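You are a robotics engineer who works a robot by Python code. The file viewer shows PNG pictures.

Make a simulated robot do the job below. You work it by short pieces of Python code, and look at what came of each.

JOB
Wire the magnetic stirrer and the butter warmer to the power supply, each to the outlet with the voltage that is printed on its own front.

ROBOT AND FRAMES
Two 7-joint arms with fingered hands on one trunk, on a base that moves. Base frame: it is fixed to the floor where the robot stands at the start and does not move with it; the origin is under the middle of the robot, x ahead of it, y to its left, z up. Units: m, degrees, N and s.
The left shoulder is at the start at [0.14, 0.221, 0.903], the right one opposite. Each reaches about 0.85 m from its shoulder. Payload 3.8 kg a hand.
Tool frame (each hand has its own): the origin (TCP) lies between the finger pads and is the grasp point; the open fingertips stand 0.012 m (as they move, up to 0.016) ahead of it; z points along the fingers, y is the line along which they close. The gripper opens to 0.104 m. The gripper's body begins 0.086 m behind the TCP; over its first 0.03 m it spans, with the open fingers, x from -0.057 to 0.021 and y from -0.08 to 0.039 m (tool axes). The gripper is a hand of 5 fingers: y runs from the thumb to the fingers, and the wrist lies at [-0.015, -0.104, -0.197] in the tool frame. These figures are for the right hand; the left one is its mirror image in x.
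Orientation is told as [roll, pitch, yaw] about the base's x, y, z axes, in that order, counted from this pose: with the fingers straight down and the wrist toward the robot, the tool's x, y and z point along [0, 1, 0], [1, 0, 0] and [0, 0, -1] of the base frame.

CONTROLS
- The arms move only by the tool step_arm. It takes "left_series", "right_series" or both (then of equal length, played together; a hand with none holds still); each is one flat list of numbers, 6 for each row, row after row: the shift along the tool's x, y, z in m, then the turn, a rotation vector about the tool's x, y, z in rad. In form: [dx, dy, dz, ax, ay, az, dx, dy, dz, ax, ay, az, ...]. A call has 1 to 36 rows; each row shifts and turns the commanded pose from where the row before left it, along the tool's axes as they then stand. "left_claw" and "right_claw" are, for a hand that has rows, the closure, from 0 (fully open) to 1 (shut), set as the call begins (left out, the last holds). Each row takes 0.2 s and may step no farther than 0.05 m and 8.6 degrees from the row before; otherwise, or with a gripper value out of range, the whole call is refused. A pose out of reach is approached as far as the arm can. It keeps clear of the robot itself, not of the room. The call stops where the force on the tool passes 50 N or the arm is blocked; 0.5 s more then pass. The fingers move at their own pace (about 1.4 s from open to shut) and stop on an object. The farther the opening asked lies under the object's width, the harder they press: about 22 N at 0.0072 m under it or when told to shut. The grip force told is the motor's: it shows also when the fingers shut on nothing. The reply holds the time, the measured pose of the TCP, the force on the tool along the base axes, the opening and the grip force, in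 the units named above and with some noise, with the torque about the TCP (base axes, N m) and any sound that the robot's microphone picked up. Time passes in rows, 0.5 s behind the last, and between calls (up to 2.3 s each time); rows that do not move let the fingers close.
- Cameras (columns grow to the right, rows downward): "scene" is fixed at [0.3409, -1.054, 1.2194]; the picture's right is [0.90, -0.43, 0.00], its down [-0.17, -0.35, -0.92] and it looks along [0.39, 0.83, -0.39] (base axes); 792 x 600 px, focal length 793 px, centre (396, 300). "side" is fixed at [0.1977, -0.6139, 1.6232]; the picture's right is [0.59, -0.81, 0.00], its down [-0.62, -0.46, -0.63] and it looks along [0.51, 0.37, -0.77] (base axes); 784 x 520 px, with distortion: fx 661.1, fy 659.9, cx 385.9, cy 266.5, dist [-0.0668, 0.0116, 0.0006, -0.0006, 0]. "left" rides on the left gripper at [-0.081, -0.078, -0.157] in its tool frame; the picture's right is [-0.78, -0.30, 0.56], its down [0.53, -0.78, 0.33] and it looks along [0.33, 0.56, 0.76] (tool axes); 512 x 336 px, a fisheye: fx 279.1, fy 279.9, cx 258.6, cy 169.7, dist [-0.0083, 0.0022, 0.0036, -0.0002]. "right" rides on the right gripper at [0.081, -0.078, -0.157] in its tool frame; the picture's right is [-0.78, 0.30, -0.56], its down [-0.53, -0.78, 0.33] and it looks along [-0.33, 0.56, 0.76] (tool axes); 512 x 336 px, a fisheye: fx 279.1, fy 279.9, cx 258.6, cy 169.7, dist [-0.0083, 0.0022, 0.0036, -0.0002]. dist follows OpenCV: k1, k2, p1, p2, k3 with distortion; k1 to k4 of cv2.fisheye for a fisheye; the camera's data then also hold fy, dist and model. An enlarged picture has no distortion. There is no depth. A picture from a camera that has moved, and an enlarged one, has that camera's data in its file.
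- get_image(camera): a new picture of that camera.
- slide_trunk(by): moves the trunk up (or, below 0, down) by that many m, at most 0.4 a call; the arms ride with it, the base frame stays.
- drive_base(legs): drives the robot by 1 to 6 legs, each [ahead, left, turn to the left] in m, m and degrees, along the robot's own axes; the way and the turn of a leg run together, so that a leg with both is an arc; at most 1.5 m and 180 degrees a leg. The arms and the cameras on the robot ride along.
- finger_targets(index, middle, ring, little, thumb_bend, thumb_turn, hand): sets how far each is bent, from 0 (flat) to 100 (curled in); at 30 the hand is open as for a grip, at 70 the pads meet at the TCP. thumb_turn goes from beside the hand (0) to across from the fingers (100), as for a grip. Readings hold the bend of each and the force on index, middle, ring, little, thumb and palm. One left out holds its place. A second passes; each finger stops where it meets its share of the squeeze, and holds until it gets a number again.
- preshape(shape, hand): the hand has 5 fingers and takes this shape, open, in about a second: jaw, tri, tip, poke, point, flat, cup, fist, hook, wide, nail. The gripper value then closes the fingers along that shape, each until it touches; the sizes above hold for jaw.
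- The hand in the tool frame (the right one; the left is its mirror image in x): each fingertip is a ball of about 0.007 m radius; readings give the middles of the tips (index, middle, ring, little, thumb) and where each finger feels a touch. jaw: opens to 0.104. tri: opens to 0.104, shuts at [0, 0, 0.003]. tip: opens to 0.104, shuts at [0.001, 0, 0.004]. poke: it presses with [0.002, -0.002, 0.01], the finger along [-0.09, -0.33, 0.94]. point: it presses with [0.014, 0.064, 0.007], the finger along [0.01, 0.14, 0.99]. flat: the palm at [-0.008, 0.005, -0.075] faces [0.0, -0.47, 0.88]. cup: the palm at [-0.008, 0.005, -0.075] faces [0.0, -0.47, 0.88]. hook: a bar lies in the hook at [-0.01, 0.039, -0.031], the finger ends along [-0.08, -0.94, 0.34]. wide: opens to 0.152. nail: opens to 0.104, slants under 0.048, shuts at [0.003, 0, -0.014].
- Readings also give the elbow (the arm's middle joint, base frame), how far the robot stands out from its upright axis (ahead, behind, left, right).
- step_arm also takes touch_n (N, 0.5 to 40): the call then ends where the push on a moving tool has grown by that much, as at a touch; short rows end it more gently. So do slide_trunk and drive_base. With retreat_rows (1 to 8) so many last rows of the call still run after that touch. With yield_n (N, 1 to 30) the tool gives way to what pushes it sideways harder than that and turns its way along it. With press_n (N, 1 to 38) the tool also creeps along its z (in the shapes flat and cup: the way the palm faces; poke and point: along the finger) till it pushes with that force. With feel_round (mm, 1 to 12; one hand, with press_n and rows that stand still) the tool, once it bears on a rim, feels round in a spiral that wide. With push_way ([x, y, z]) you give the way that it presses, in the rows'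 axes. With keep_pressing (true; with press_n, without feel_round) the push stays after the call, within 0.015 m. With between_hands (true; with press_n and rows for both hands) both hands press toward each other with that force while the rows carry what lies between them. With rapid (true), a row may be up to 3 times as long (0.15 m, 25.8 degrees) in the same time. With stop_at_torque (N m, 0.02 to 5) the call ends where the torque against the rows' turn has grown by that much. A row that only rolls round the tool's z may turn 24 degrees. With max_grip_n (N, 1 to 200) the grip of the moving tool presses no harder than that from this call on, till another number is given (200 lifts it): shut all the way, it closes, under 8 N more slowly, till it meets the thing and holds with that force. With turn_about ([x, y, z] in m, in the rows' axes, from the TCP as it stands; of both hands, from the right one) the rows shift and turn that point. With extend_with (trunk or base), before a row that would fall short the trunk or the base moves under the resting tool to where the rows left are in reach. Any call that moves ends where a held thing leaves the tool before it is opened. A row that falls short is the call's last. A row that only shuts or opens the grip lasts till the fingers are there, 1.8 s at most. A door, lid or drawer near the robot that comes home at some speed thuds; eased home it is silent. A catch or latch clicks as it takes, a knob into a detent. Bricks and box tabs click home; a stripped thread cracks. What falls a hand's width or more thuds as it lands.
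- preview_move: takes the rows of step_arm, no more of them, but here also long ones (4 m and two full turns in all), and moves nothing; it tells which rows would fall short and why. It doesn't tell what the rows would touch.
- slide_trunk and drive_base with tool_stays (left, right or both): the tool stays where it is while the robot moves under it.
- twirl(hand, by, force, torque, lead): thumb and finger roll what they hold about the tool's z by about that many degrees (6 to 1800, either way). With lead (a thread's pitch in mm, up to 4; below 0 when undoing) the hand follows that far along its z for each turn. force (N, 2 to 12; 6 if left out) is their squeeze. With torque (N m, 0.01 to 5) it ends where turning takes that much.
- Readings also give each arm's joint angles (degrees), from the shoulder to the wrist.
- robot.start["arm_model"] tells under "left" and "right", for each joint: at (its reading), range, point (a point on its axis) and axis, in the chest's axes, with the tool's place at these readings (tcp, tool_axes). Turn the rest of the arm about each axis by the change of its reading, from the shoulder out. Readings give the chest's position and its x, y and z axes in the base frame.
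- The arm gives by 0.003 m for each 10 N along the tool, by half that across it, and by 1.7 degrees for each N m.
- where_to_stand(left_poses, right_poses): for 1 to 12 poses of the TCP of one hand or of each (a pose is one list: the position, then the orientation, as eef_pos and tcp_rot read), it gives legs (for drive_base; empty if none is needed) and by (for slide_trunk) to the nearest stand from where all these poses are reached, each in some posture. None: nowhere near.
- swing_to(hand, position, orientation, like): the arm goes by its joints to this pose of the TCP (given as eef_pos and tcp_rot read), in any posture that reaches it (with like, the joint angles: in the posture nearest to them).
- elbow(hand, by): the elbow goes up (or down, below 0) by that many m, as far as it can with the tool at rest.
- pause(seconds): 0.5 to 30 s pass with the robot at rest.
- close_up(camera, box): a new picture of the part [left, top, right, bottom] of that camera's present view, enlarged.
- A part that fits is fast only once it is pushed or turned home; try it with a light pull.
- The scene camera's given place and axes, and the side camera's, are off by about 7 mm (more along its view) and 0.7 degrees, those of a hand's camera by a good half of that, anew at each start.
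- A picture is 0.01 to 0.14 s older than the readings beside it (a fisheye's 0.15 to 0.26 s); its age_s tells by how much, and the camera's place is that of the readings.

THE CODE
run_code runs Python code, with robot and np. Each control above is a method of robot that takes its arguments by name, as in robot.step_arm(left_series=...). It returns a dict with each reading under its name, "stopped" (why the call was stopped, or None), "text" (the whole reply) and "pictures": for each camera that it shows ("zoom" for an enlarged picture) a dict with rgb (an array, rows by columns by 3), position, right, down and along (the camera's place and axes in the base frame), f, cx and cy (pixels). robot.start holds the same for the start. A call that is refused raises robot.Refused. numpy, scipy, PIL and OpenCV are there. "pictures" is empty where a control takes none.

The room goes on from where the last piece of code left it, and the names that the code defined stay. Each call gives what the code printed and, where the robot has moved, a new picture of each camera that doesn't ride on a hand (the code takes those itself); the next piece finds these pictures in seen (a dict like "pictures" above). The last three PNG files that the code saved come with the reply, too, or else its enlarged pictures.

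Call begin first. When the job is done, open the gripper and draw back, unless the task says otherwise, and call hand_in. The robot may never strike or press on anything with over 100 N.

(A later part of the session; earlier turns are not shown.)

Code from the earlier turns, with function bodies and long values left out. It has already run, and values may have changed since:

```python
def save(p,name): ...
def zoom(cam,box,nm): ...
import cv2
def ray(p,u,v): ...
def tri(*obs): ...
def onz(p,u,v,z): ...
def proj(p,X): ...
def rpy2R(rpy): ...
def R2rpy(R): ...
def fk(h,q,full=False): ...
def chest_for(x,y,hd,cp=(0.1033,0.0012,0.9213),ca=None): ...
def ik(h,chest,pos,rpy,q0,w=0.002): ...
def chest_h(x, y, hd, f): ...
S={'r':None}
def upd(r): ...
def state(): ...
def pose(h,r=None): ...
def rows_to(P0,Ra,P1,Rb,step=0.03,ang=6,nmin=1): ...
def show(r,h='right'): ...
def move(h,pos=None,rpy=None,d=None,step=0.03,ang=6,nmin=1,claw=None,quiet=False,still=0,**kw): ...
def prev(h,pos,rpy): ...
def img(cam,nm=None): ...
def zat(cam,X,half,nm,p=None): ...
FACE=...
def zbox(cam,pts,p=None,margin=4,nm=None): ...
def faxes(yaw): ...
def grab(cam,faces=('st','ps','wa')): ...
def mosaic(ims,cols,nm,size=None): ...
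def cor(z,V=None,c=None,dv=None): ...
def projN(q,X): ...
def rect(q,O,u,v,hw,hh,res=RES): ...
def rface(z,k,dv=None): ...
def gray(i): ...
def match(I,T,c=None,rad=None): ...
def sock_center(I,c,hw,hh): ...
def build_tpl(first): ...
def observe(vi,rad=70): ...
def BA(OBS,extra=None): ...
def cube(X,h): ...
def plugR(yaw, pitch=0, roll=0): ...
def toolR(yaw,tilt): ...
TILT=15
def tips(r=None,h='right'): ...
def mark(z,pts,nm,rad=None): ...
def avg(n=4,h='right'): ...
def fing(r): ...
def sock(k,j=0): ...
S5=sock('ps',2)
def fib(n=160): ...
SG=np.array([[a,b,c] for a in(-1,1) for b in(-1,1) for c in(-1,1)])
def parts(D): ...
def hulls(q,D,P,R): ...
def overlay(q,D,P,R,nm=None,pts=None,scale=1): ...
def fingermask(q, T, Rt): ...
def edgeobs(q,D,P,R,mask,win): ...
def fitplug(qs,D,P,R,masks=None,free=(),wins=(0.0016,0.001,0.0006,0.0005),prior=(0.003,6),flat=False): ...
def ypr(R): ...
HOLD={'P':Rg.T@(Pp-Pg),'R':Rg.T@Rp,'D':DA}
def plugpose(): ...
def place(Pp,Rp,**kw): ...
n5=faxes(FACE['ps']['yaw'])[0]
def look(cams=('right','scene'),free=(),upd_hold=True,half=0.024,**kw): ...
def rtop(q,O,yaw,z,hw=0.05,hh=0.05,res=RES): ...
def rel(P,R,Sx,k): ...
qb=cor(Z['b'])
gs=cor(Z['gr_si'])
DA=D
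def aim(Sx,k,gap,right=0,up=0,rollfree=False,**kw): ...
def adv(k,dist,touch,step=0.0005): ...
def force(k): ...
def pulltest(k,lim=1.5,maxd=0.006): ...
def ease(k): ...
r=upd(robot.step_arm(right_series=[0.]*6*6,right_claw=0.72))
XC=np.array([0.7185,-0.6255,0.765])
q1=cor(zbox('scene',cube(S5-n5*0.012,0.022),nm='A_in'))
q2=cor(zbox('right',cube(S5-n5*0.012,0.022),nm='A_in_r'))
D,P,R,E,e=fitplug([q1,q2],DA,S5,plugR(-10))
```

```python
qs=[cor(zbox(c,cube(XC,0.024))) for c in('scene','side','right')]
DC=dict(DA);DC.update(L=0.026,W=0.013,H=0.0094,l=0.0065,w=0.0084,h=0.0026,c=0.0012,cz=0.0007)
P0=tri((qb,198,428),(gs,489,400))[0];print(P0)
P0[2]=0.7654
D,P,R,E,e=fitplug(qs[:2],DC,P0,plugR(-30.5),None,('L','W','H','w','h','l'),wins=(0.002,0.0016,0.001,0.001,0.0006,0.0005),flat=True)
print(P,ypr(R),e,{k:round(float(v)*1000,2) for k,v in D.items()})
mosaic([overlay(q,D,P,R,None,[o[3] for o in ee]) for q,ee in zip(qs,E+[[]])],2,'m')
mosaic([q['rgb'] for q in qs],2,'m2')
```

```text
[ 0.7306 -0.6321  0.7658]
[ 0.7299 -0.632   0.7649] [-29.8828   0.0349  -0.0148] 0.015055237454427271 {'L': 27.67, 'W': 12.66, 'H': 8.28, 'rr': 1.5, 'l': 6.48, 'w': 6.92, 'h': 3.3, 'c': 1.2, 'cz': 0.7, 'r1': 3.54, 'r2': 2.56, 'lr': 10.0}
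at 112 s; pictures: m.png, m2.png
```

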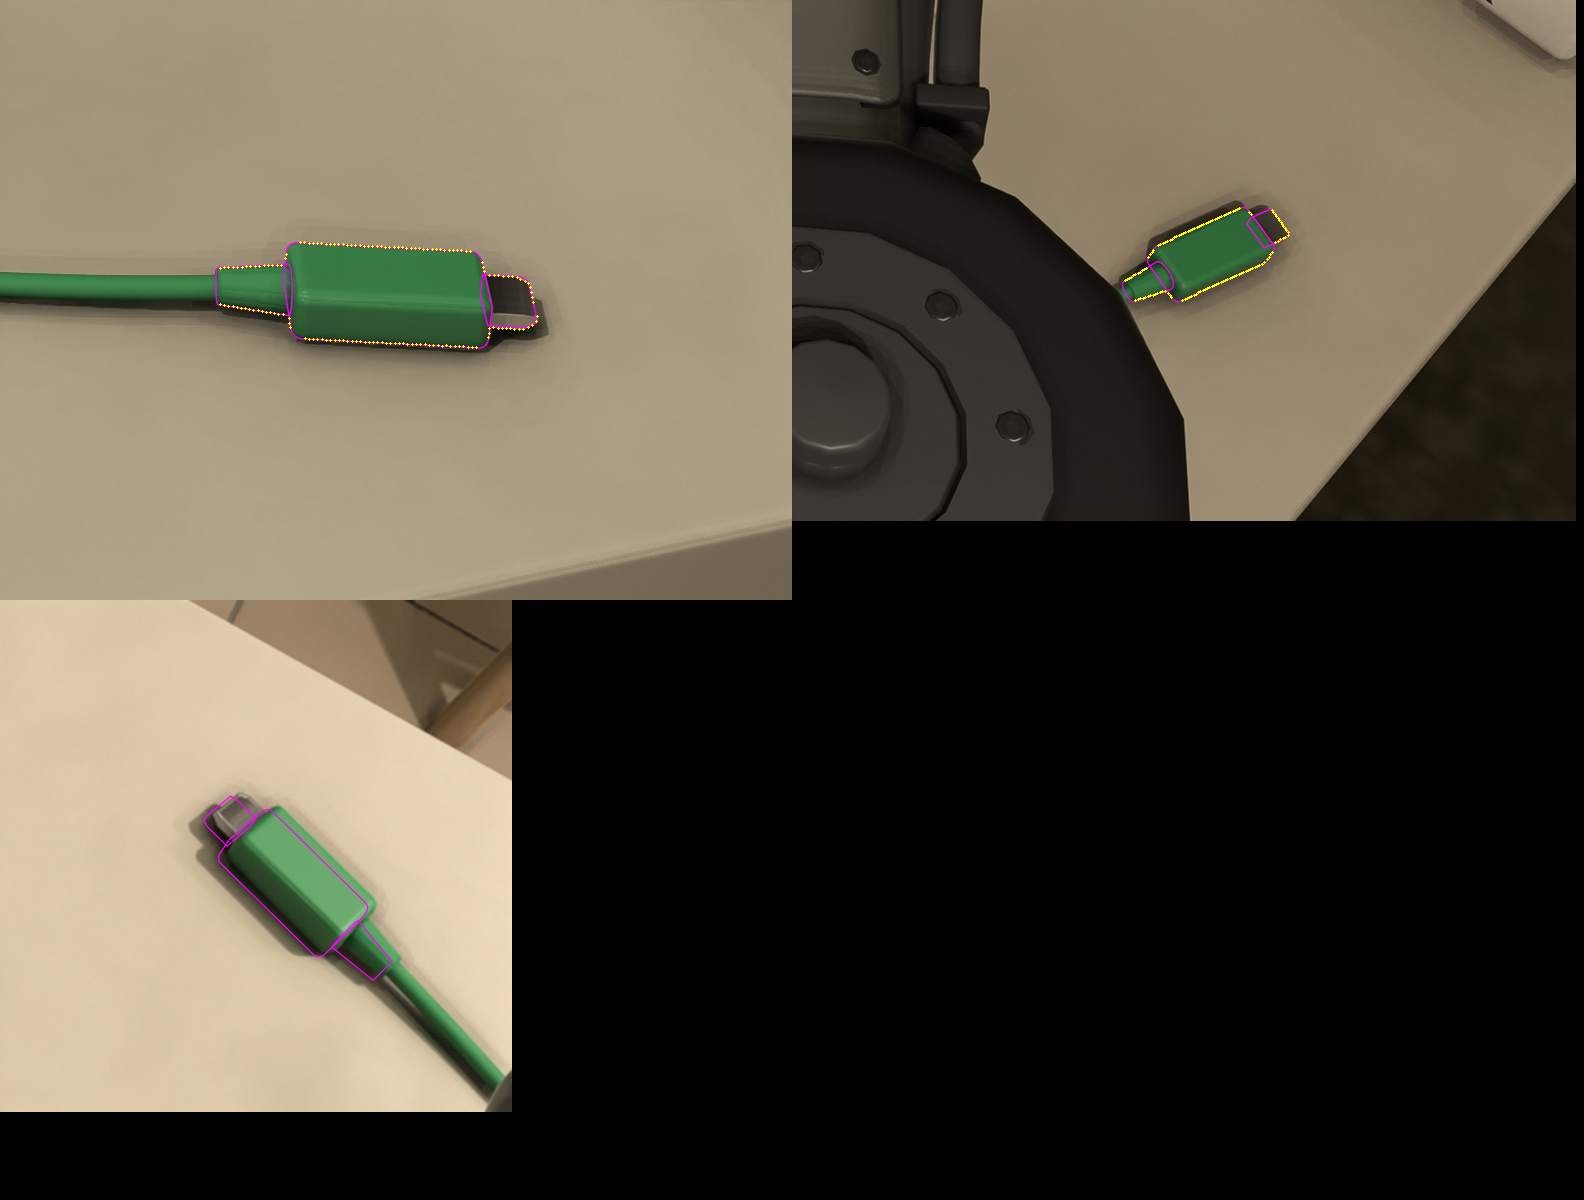

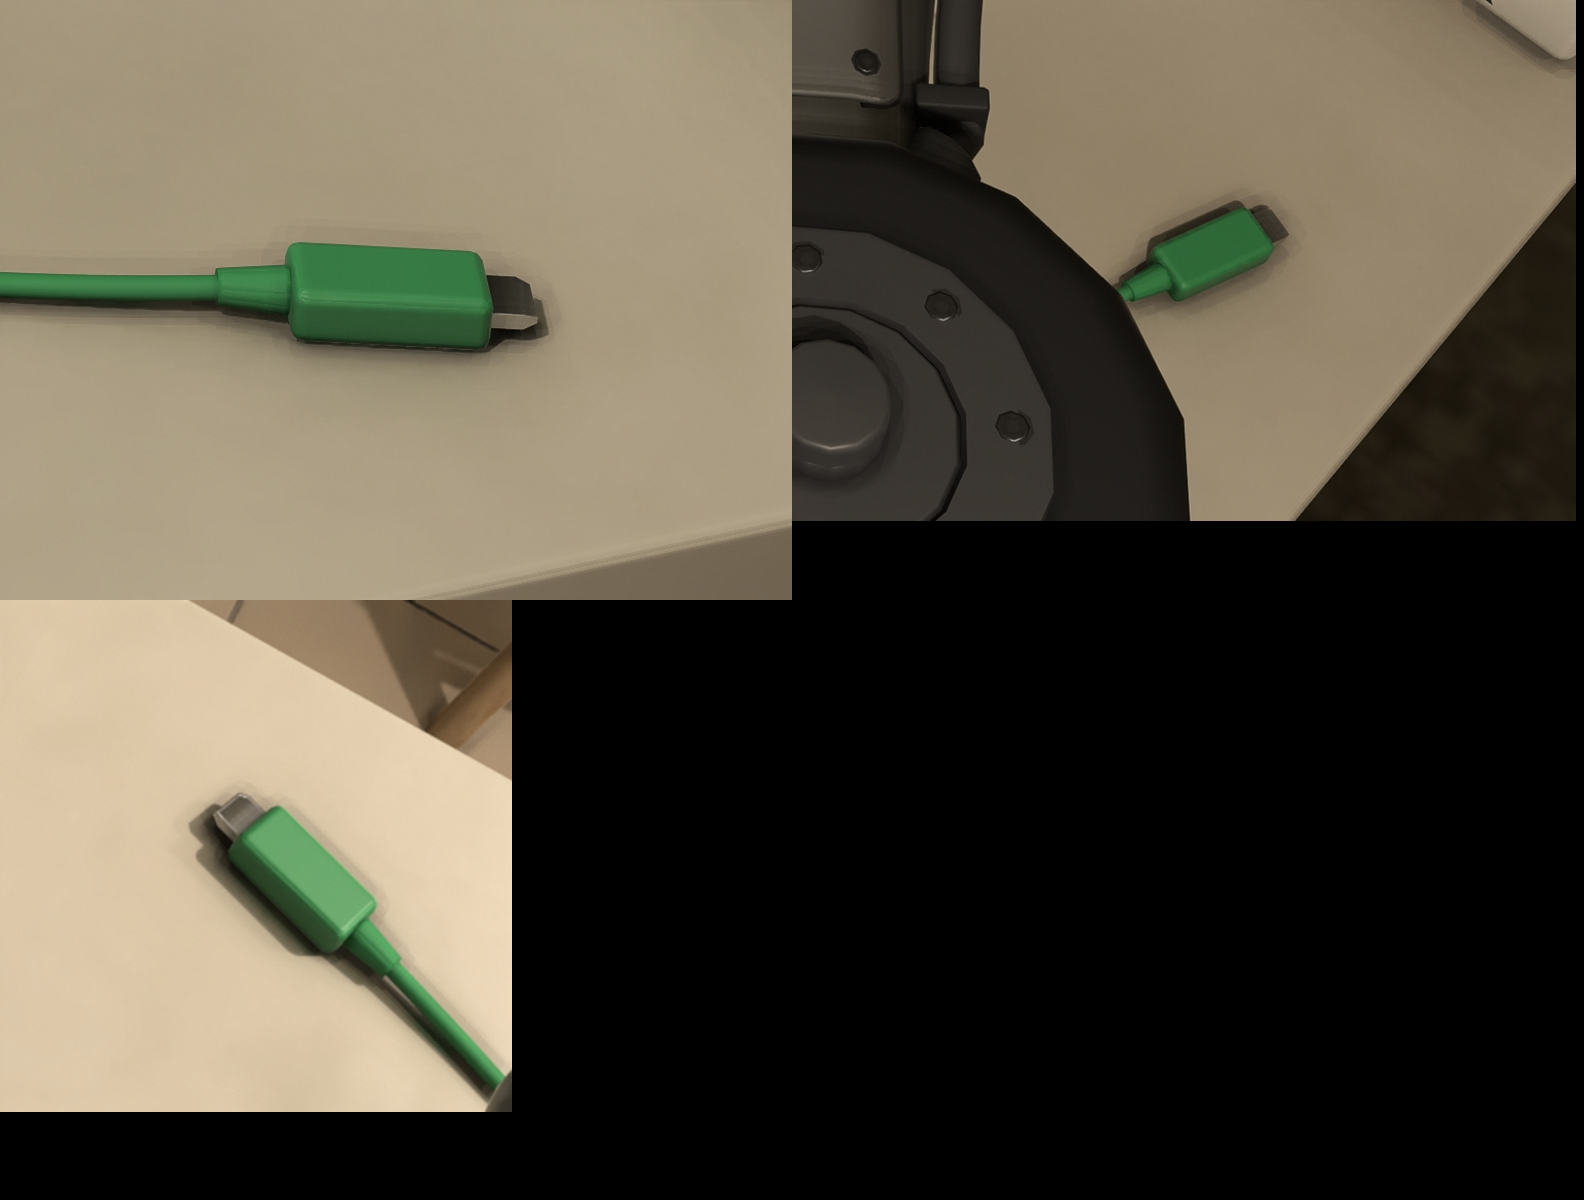

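```python
DC=dict(D);DC.update(w=0.0083,h=0.0025,l=0.0065,c=0.0018,cz=0.0007);PC,RC=P,R;yC=ypr(R)[0];cC=P-R[:,0]*DC['L']/2
prev('right',cC+[0,0,0.06],R2rpy(toolR(yC,TILT)))
move('right',cC+[0,0,0.06],toolR(yC,TILT),still=1)
r=upd(robot.preshape(shape='nail',hand='right'));fing(r)
ims=[]
for cl in(0.7,0.8,0.9):
    r=upd(robot.step_arm(right_series=[0.]*6*4,right_claw=cl));fing(r)
    c=tips()[[0,4]].mean(0)
    ims+=[zbox('right',cube(c,0.028))['rgb']]
    z=zbox('scene',cube(c,0.02))
mosaic(ims+[z['rgb']],2,'m')
```

```text
every row is in reach
right fingertips at the last pose, as now bent (base frame): [[0.71, -0.644, 0.821], [0.704, -0.611, 0.869], [0.69, -0.599, 0.872], [0.68, -0.592, 0.875], [0.732, -0.605, 0.822]]
t 114.8 stop None pos [0.7187, -0.6247, 0.8257] rot [14.8, 0.1, -119.7] F [0.0, -0.1, 1.0] T [0.01, 0.02, 0.0] w 0.0317 g 0.1 q [118.4, 78.9, -116.4, 103.0, 58.1, -101.0, 148.3]
w 0.0906 g 0.2 ff [0.0, 0.0, 0.0, 0.1, 0.1, 0.1] tips [0.0001, 0.0566, 0.0022] [0.0002, -0.059, 0.0016] touch None bend [32.0, 93.0, 95.0, 96.0, 34.0, 98.0]
w 0.0317 g 0.1 ff [0.0, 0.0, 0.1, 0.0, 0.0, 0.0] tips [0.0023, 0.0227, -0.0139] [0.0013, -0.0224, -0.0154] touch None bend [70.0, 93.0, 95.0, 96.0, 50.0, 100.0]
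w 0.0208 g 0.0 ff [0.0, 0.0, 0.0, 0.0, 0.1, 0.0] tips [0.0029, 0.0182, -0.0142] [0.0017, -0.0179, -0.0151] touch None bend [72.0, 93.0, 95.0, 96.0, 50.0, 100.0]
w 0.0105 g 0.0 ff [0.0, 0.1, 0.0, 0.1, 0.0, 0.0] tips [0.003, 0.0121, -0.0139] [0.0037, -0.0128, -0.0149] touch None bend [74.0, 93.0, 95.0, 96.0, 50.0, 100.0]
at 121 s; pictures: scene, side, m.png
```

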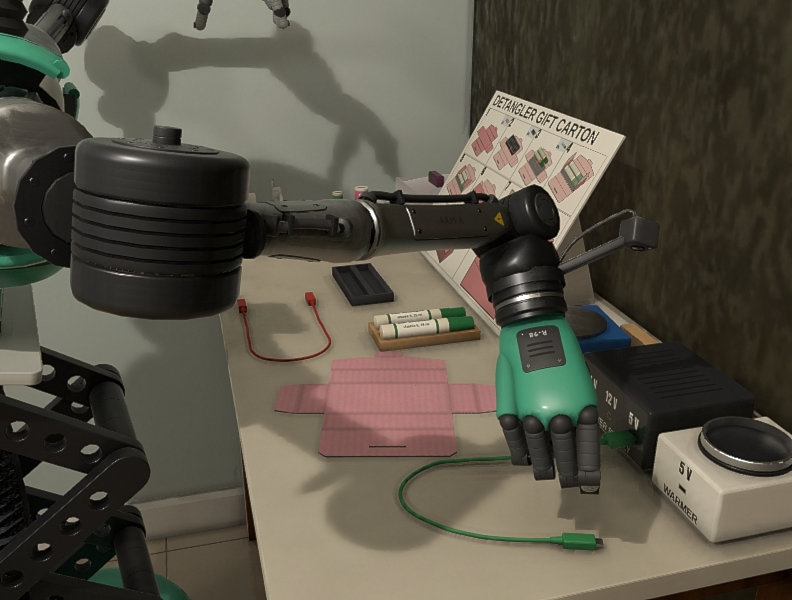

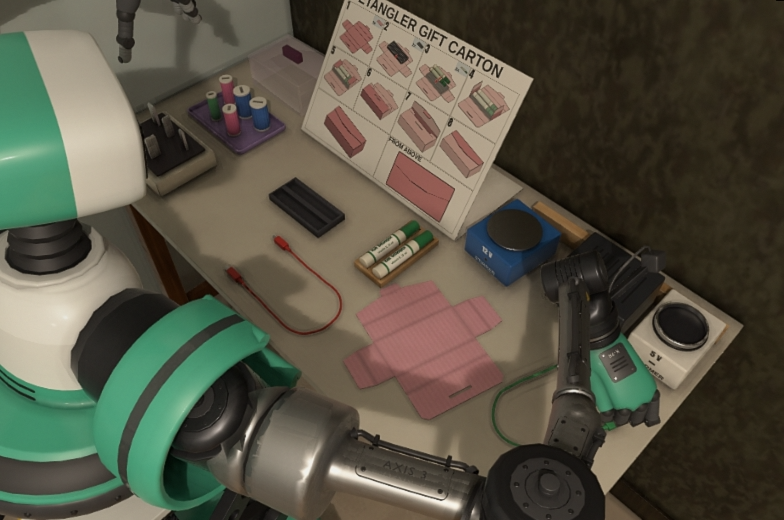

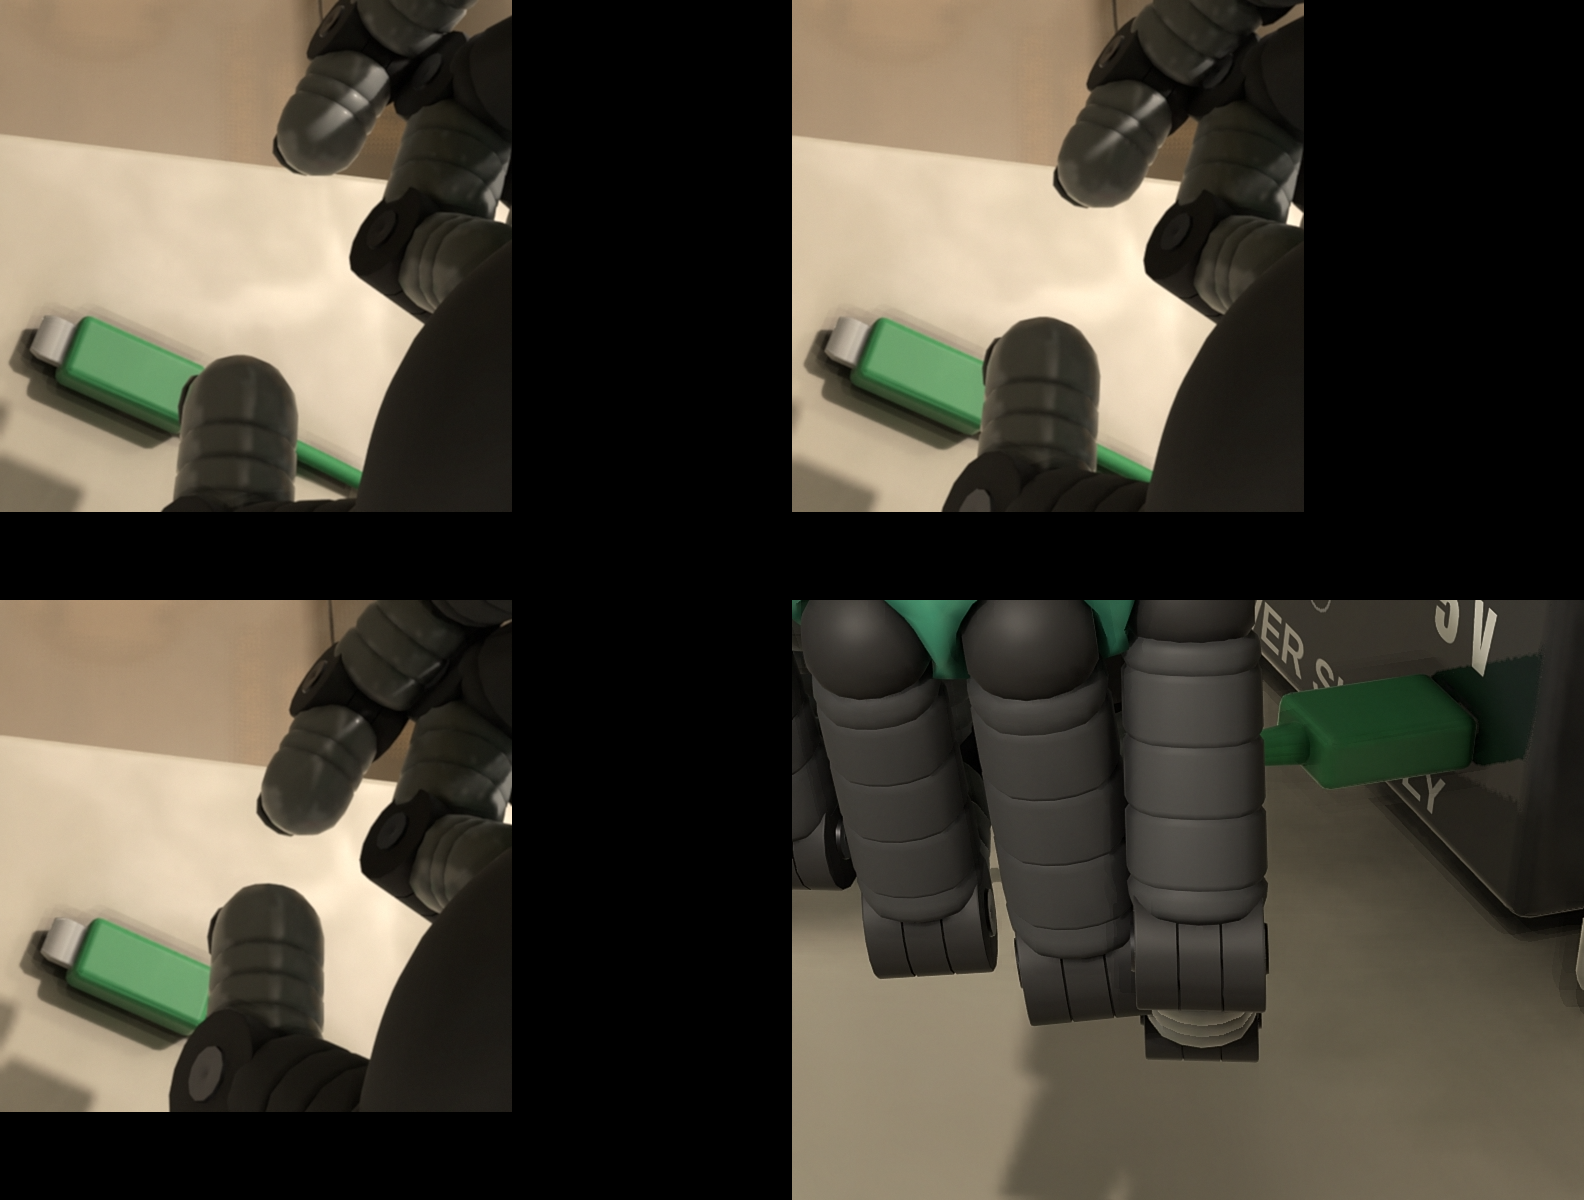

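```python
r=upd(robot.preshape(shape='tip',hand='right'))
gC=cC-0.0015*RC[:,0];gC[2]=0.765
r=move('right',gC+[0,0,0.035],toolR(yC,TILT),claw=0.75,step=0.01,still=6);fing(r)
r=move('right',gC+[0,0,0.012],toolR(yC,TILT),step=0.006,still=2)
def relgrip(c,R):
    T=tips()[[0,4]];print('tips rel plug centre (fwd,right,down) mm',((T-c)@R*1000).round(1).tolist())
relgrip(cC,RC)
r=move('right',d=[0,0,-0.012],step=0.0005,touch_n=5);fing(r);relgrip(cC,RC)
r=upd(robot.pause(seconds=0.6));print(r['right_mean force'])
zbox('right',cube(cC,0.025),nm='C_r');zbox('scene',cube(cC,0.02),nm='C_sc');
```

```text
t 123.9 stop None pos [0.7173, -0.6229, 0.7994] rot [15.0, 0.0, -119.6] F [0.3, -0.2, 0.7] T [0.01, -0.03, 0.02] w 0.0246 g 0.0 q [117.2, 77.7, -119.9, 102.3, 57.5, -97.3, 151.4]
w 0.0246 g 0.0 ff [0.0, 0.0, 0.1, 0.0, 0.0, 0.1] tips [0.0004, 0.0195, 0.0048] [-0.0004, -0.0209, 0.0023] touch None bend [59.0, 93.0, 95.0, 96.0, 60.0, 100.0]
t 125.2 stop None pos [0.7184, -0.6262, 0.7775] rot [15.1, 0.2, -120.1] F [-0.3, -0.3, -0.7] T [0.01, 0.01, 0.01] w 0.0246 g 0.0 q [114.2, 76.6, -120.4, 100.8, 57.2, -94.6, 153.4]
tips rel plug centre (fwd,right,down) mm [[2.5, 20.2, -8.0], [1.2, -20.2, -10.3]]
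t 128.8 stop stopped in row 15 (right hand): the force on the tool changed by as much as was asked; the commanded pose now lies on the row's line, as far along as the tool got pos [0.7168, -0.6257, 0.7727] rot [15.1, 0.2, -120.1] F [-0.1, 0.5, 1.5] T [0.02, 0.01, 0.0] w 0.0272 g 0.1 q [113.4, 76.2, -120.4, 100.3, 57.2, -93.9, 153.8]
w 0.0272 g 0.1 ff [0.0, 0.1, 0.0, 0.0, 1.0, 0.0] tips [0.0, 0.0189, 0.0026] [-0.0004, -0.0209, 0.0023] touch [None, None, None, None, [-0.006, -0.0236, 0.0111]] bend [60.0, 93.0, 95.0, 96.0, 60.0, 100.0]
tips rel plug centre (fwd,right,down) mm [[-0.1, 20.0, -5.2], [-0.4, -19.8, -5.5]]
[-0.13, -0.08, 0.81]
at 129 s; pictures: scene, side, C_r.png, C_sc.png
```

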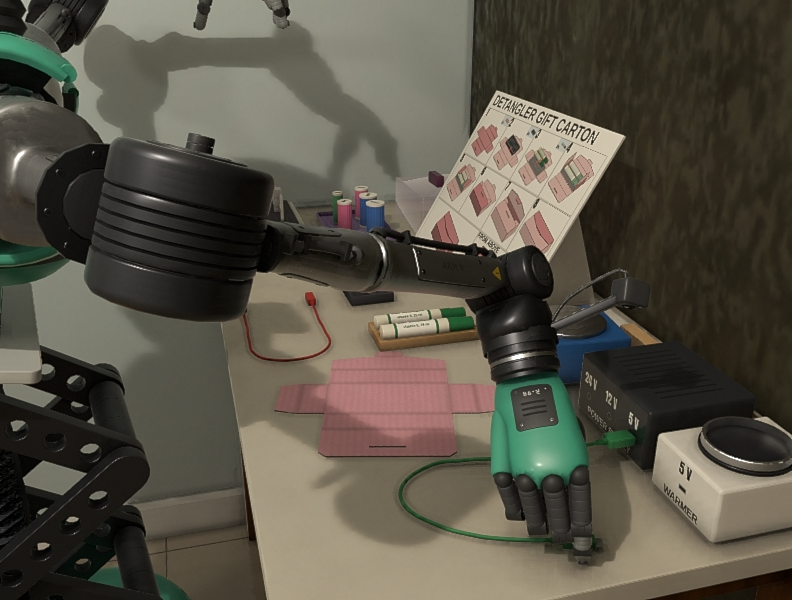

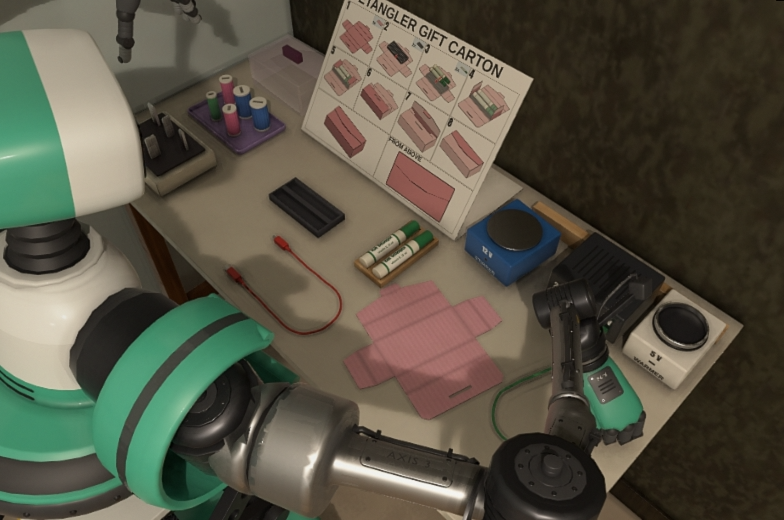

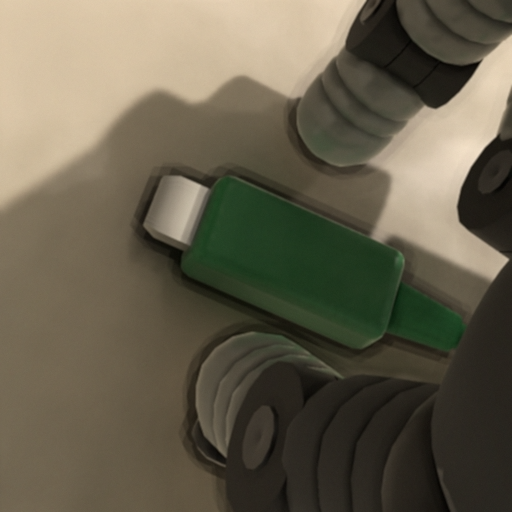

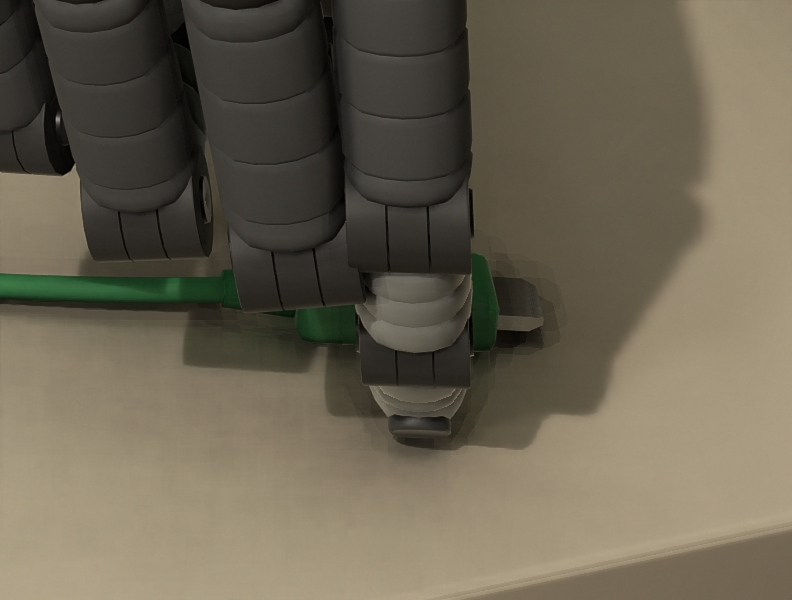

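```python
move('right',d=[0,0,0.006],step=0.003,quiet=True)
gC=cC-0.0025*RC[:,0];gC[2]=0.765
r=move('right',gC+[0,0,0.013],toolR(yC,1),step=0.003,ang=2,still=2);relgrip(cC,RC)
r=move('right',d=[0,0,-0.012],step=0.0005,touch_n=5);fing(r);relgrip(cC,RC)
r=upd(robot.step_arm(right_series=[0.]*6*4,press_n=3));show(r);fing(r);relgrip(cC,RC)
zbox('right',cube(cC,0.025),nm='C_r');zbox('scene',cube(cC,0.02),nm='C_sc');
```

```text
t 132.5 stop None pos [0.7173, -0.6225, 0.7783] rot [0.9, 0.0, -120.3] F [0.1, -0.3, 0.4] T [0.01, 0.01, 0.01] w 0.0273 g 0.0 q [112.4, 70.3, -117.8, 89.0, 68.7, -98.9, 140.2]
tips rel plug centre (fwd,right,down) mm [[-2.4, 16.7, -10.3], [-0.7, -22.2, -10.1]]
t 136.4 stop stopped in row 17 (right hand): the force on the tool changed by as much as was asked; the commanded pose now lies on the row's line, as far along as the tool got pos [0.7158, -0.6223, 0.7719] rot [1.0, -0.1, -120.2] F [-0.5, 0.8, 1.2] T [-0.03, -0.02, -0.01] w 0.0256 g 0.1 q [111.6, 70.0, -117.7, 88.6, 68.6, -98.2, 140.5]
w 0.0256 g 0.1 ff [2.1, 0.0, 0.0, 0.0, 0.0, 0.0] tips [0.0006, 0.0189, 0.0042] [-0.0002, -0.0221, 0.0033] touch [[0.0023, 0.0213, 0.0132], None, None, None, None] bend [60.0, 93.0, 95.0, 96.0, 60.0, 100.0]
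tips rel plug centre (fwd,right,down) mm [[-2.7, 17.5, -2.8], [-3.3, -23.5, -3.6]]
t 137.4 stop None pos [0.7159, -0.6223, 0.7718] rot [1.0, 0.0, -120.3] F [-0.6, 0.1, 3.4] T [0.03, -0.02, -0.04] w 0.0259 g 0.0 q [111.6, 70.0, -117.7, 88.6, 68.6, -98.1, 140.5]
w 0.0259 g 0.0 ff [1.1, 0.0, 0.0, 0.1, 2.5, 0.0] tips [0.0, 0.0198, 0.0042] [-0.0001, -0.0206, 0.0038] touch [[0.0034, 0.0219, 0.0112], None, None, None, [0.005, -0.0244, 0.0122]] bend [59.0, 93.0, 95.0, 96.0, 61.0, 100.0]
tips rel plug centre (fwd,right,down) mm [[-3.2, 18.4, -2.7], [-3.1, -22.0, -3.1]]
at 137 s; pictures: scene, side, C_r.png, C_sc.png
```

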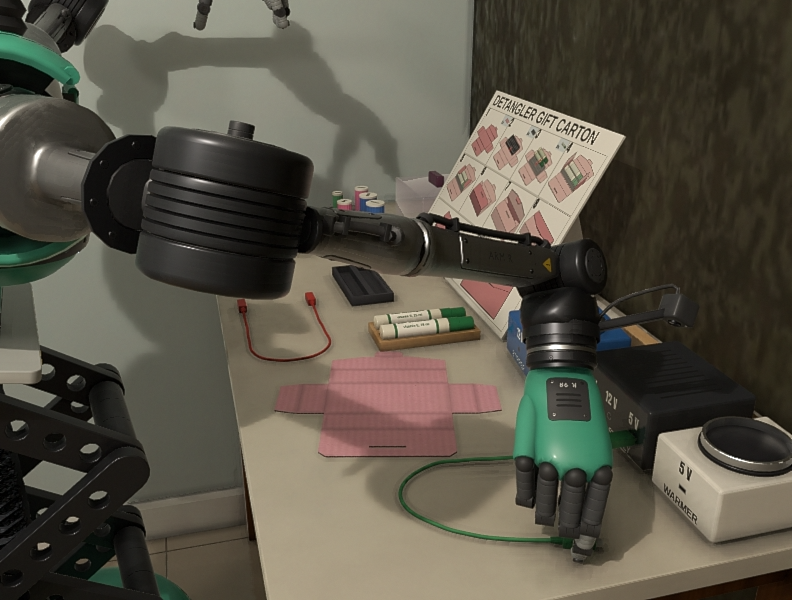

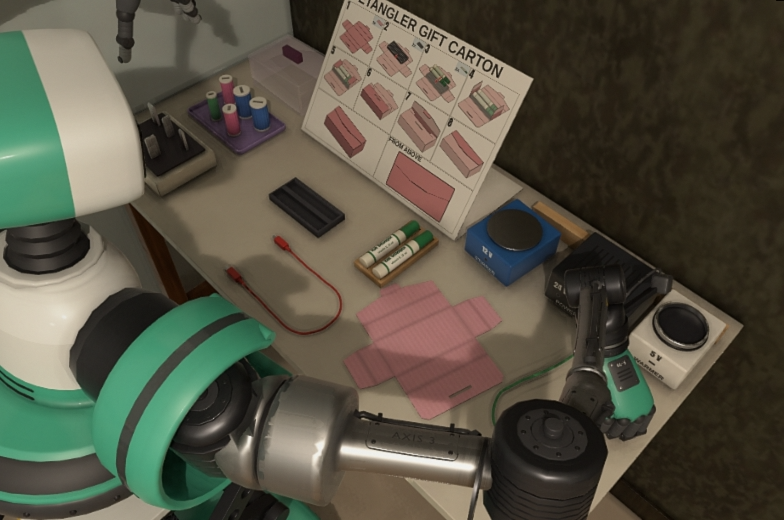

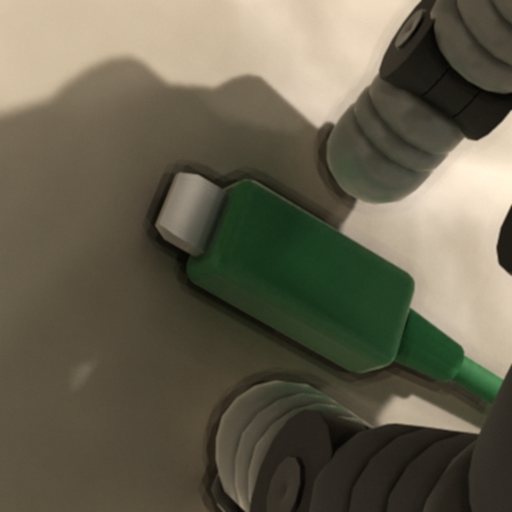

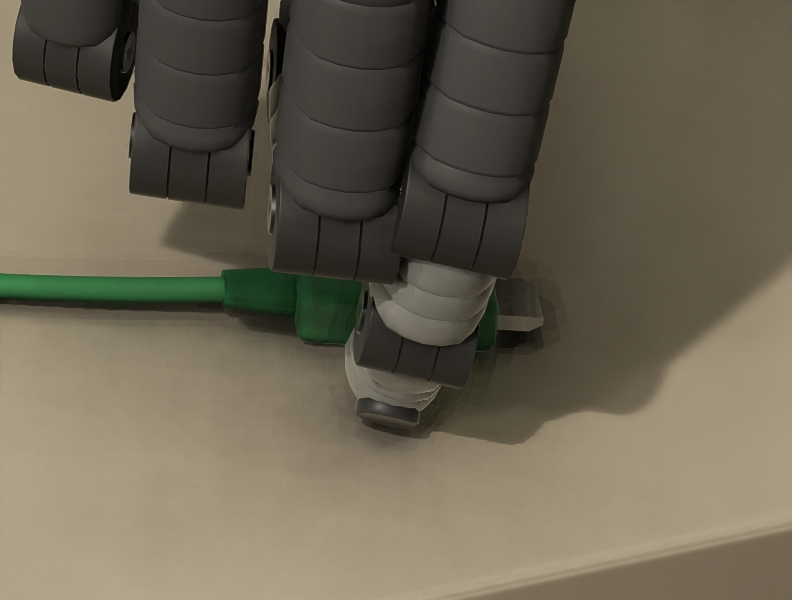

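```python
move('right',d=[0,0,0.005],step=0.003,quiet=True)
r=move('right',pose('right')[0]+RC[:,1]*0.0018-RC[:,0]*0.0002,toolR(yC,7),step=0.003,ang=2,still=2);relgrip(cC,RC)
r=move('right',d=[0,0,-0.010],step=0.0005,touch_n=4);fing(r);relgrip(cC,RC)
r=upd(robot.step_arm(right_series=[0.]*6*3,press_n=2.5));fing(r);relgrip(cC,RC)
r=upd(robot.step_arm(right_series=[0.]*6*8,right_claw=1.0,max_grip_n=14,press_n=2.5));show(r);fing(r);relgrip(cC,RC)
Pg,Rg=pose('right');HOLD.update(D=DC,P=Rg.T@(PC-Pg),R=Rg.T@RC)
P,R=look()
```

```text
t 139.5 stop None pos [0.7141, -0.6233, 0.7754] rot [6.9, 0.0, -119.7] F [0.6, 0.7, -0.4] T [-0.04, -0.03, 0.04] w 0.0242 g 0.1 q [112.1, 73.6, -117.5, 94.7, 63.4, -97.0, 145.4]
tips rel plug centre (fwd,right,down) mm [[-3.7, 20.1, -6.3], [-3.9, -20.3, -6.7]]
t 142.7 stop stopped in row 13 (right hand): the force on the tool changed by as much as was asked; the commanded pose now lies on the row's line, as far along as the tool got pos [0.7146, -0.6243, 0.772] rot [6.8, 0.0, -119.8] F [0.1, 0.6, 0.2] T [0.03, 0.0, -0.01] w 0.0223 g 6.0 q [111.4, 73.4, -117.4, 94.3, 63.4, -96.4, 145.5]
w 0.0223 g 6.0 ff [0.9, 0.0, 0.0, 0.1, 0.9, 0.0] tips [0.0004, 0.0124, 0.002] [0.0016, -0.014, 0.002] touch [[0.0012, 0.0063, 0.0025], None, None, None, [0.0008, -0.0068, 0.0025]] bend [68.0, 95.0, 98.0, 99.0, 62.0, 100.0]
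tips rel plug centre (fwd,right,down) mm [[-2.7, 13.3, -5.1], [-1.5, -13.1, -5.3]]
w 0.0261 g 0.0 ff [0.6, 0.0, 0.0, 0.1, 2.4, 0.1] tips [0.0002, 0.0207, 0.0035] [0.0, -0.0216, 0.003] touch [[0.0034, 0.0239, 0.013], None, None, None, [-0.0063, -0.024, 0.0113]] bend [58.0, 93.0, 95.0, 96.0, 60.0, 100.0]
tips rel plug centre (fwd,right,down) mm [[-1.0, 21.5, -3.3], [-1.4, -20.8, -3.8]]
t 146.0 stop None pos [0.7157, -0.6255, 0.7715] rot [6.9, 0.0, -119.7] F [-0.5, -0.7, 3.6] T [-0.01, 0.0, 0.01] w 0.006 g 14.2 q [111.3, 73.4, -117.3, 94.2, 63.3, -96.4, 145.3]
w 0.006 g 14.2 ff [14.9, 0.0, 0.1, 0.1, 15.3, 0.0] tips [0.0056, 0.0103, 0.0045] [0.0022, -0.0123, 0.0035] touch [[0.0042, 0.0061, 0.005], None, None, None, [0.0019, -0.0083, 0.0045]] bend [67.0, 100.0, 100.0, 100.0, 67.0, 100.0]
tips rel plug centre (fwd,right,down) mm [[4.4, 11.7, -2.8], [0.8, -10.9, -3.4]]
plug front [ 0.7287 -0.6317  0.7663] ypr [-31.5   0.2  -8.1] err 0.09 n [26, 17] inhand [13.8 -1.   7. ]
at 147 s; pictures: scene, side, o_right.png, o_scene.png
```

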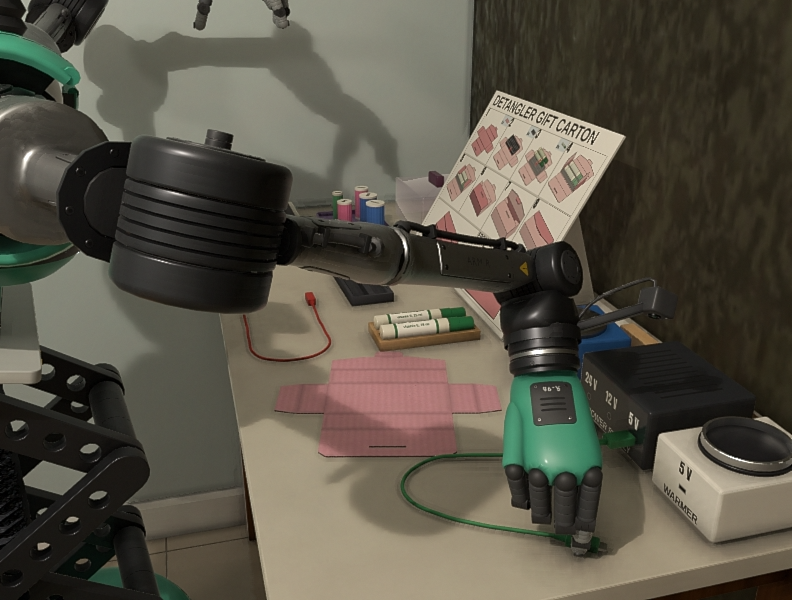

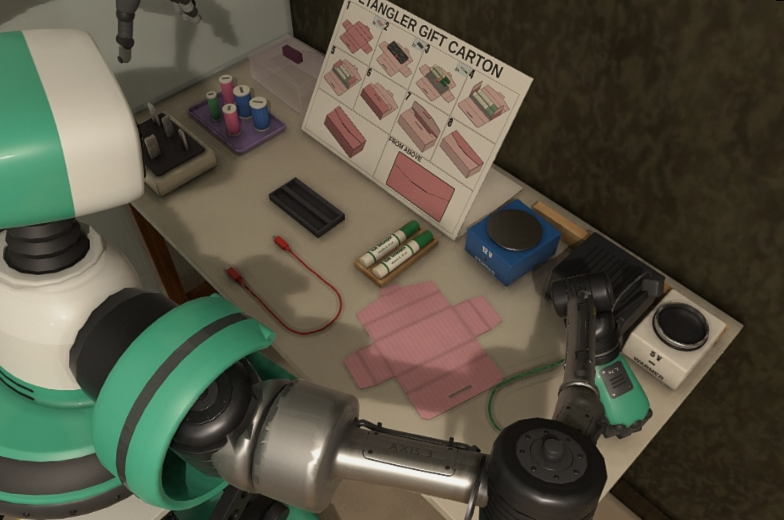

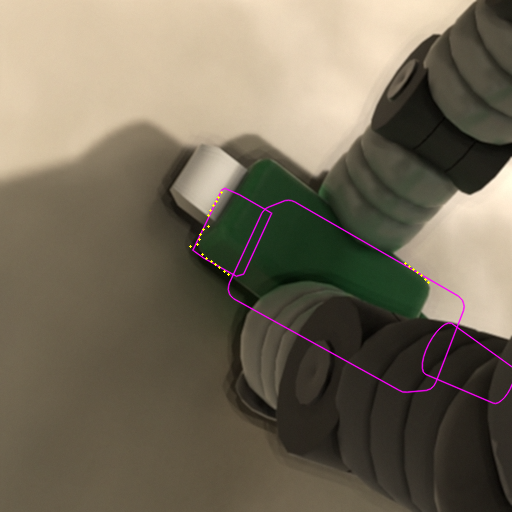

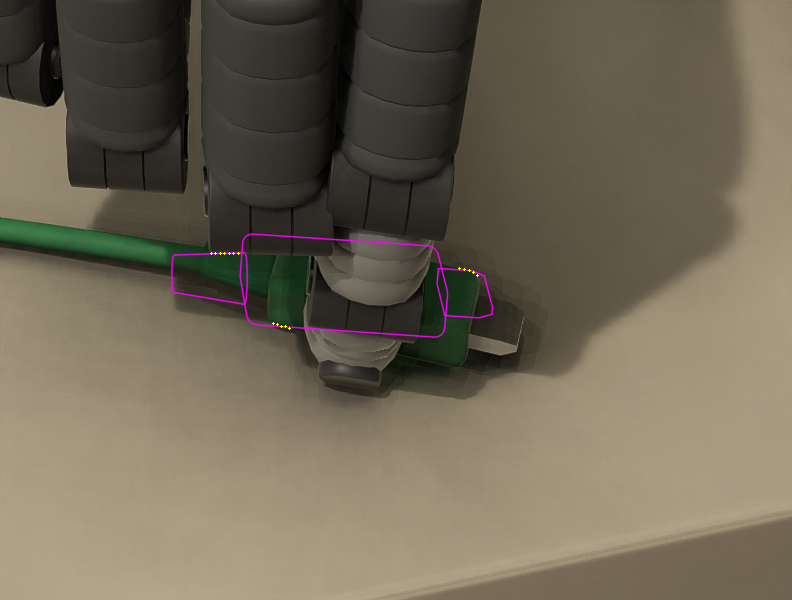

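```python
r=upd(robot.step_arm(right_series=[0.]*6*5,right_claw=0.68));fing(r)
r=move('right',d=[0,0,0.045],step=0.006,still=2);fing(r)
def findplug(c,yaw,D,col='g',cams=('scene','right'),span=0.012,dy=25,half=0.028,masks=True):
    # coarse search of a plug lying flat by its colour mask, then edge fit
    state();qs=[cor(zbox(cm,cube(c,half))) for cm in cams];T=tips();Pt,Rt=pose('right')
    ms=[fingermask(q,T,Rt) for q in qs] if masks else None
    Ms=[]
    for q in qs:
        I=np.asarray(q['rgb']).astype(float)
        M=(I[...,1]>I[...,0]*1.35+3) if col=='g' else (I[...,0]>I[...,1]*1.7+3)
        Ms.append(cv2.GaussianBlur(M.astype(np.float32),(0,0),4))
    Ds=dict(D);bp=SG*np.array([D['L']/2,D['W']/2,D['H']/2])*0.95
    def score(x):
        R=plugR(x[2]);C=np.array([x[0],x[1],c[2]]);s=0
        for q,M in zip(qs,Ms):
            uv=projN(q,C+bp@R.T);m=np.zeros(M.shape,np.uint8);cv2.fillConvexPoly(m,cv2.convexHull((uv*16).astype(np.int32)),1,cv2.LINE_8,4)
            s+=M[m>0].sum()/max(1,m.sum())
        return -s
    from scipy.optimize import minimize
    best=min((minimize(score,[c[0]+a,c[1]+b,yaw+y],method='Nelder-Mead',options=dict(initial_simplex=np.array([c[0]+a,c[1]+b,yaw+y])+np.array([[0,0,0],[.004,0,0],[0,.004,0],[0,0,8]]),maxfev=90)) for a,b,y in[(0,0,0),(0,0,-dy),(0,0,dy)]),key=lambda s:s.fun)
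    R=plugR(best.x[2]);P=np.array([best.x[0],best.x[1],c[2]])+R[:,0]*D['L']/2
    D,P,R,E,e=fitplug(qs,D,P,R,ms,(),wins=(0.002,0.0016,0.001,0.0006,0.0005),flat=True)
    for q,ee in zip(qs,E):overlay(q,D,P,R,'o_'+q['cam'],[o[3] for o in ee])
    print('coarse',best.x,best.fun,'fit',P,ypr(R),e);S['qs']=qs
    return P,R
PC,RC=findplug(cC+[0.001,-0.002,0],-45,DC)
```

```text
w 0.0341 g 0.1 ff [0.0, 0.1, 0.0, 0.0, 3.6, 0.0] tips [0.0, 0.0249, 0.0038] [-0.0003, -0.0256, 0.003] touch [None, None, None, None, [-0.0054, -0.0287, 0.0127]] bend [55.0, 93.0, 95.0, 96.0, 57.0, 100.0]
t 151.5 stop None pos [0.7149, -0.6234, 0.8154] rot [6.8, 0.0, -119.8] F [0.0, -0.3, 0.4] T [0.04, 0.01, -0.02] w 0.033 g 0.0 q [114.8, 75.6, -113.7, 96.5, 63.3, -102.5, 142.2]
w 0.033 g 0.0 ff [0.0, 0.0, 0.1, 0.0, 0.0, 0.0] tips [0.0004, 0.0241, 0.0035] [0.0, -0.025, 0.0024] touch None bend [56.0, 93.0, 95.0, 96.0, 58.0, 100.0]
coarse [  0.7187  -0.6292 -37.3001] -1.7997650703789931 fit [ 0.7302 -0.6377  0.7651] [-37.7125  -0.0051   0.0504] 0.06984605777870455
at 152 s; pictures: scene, side, o_scene.png, o_right.png
```

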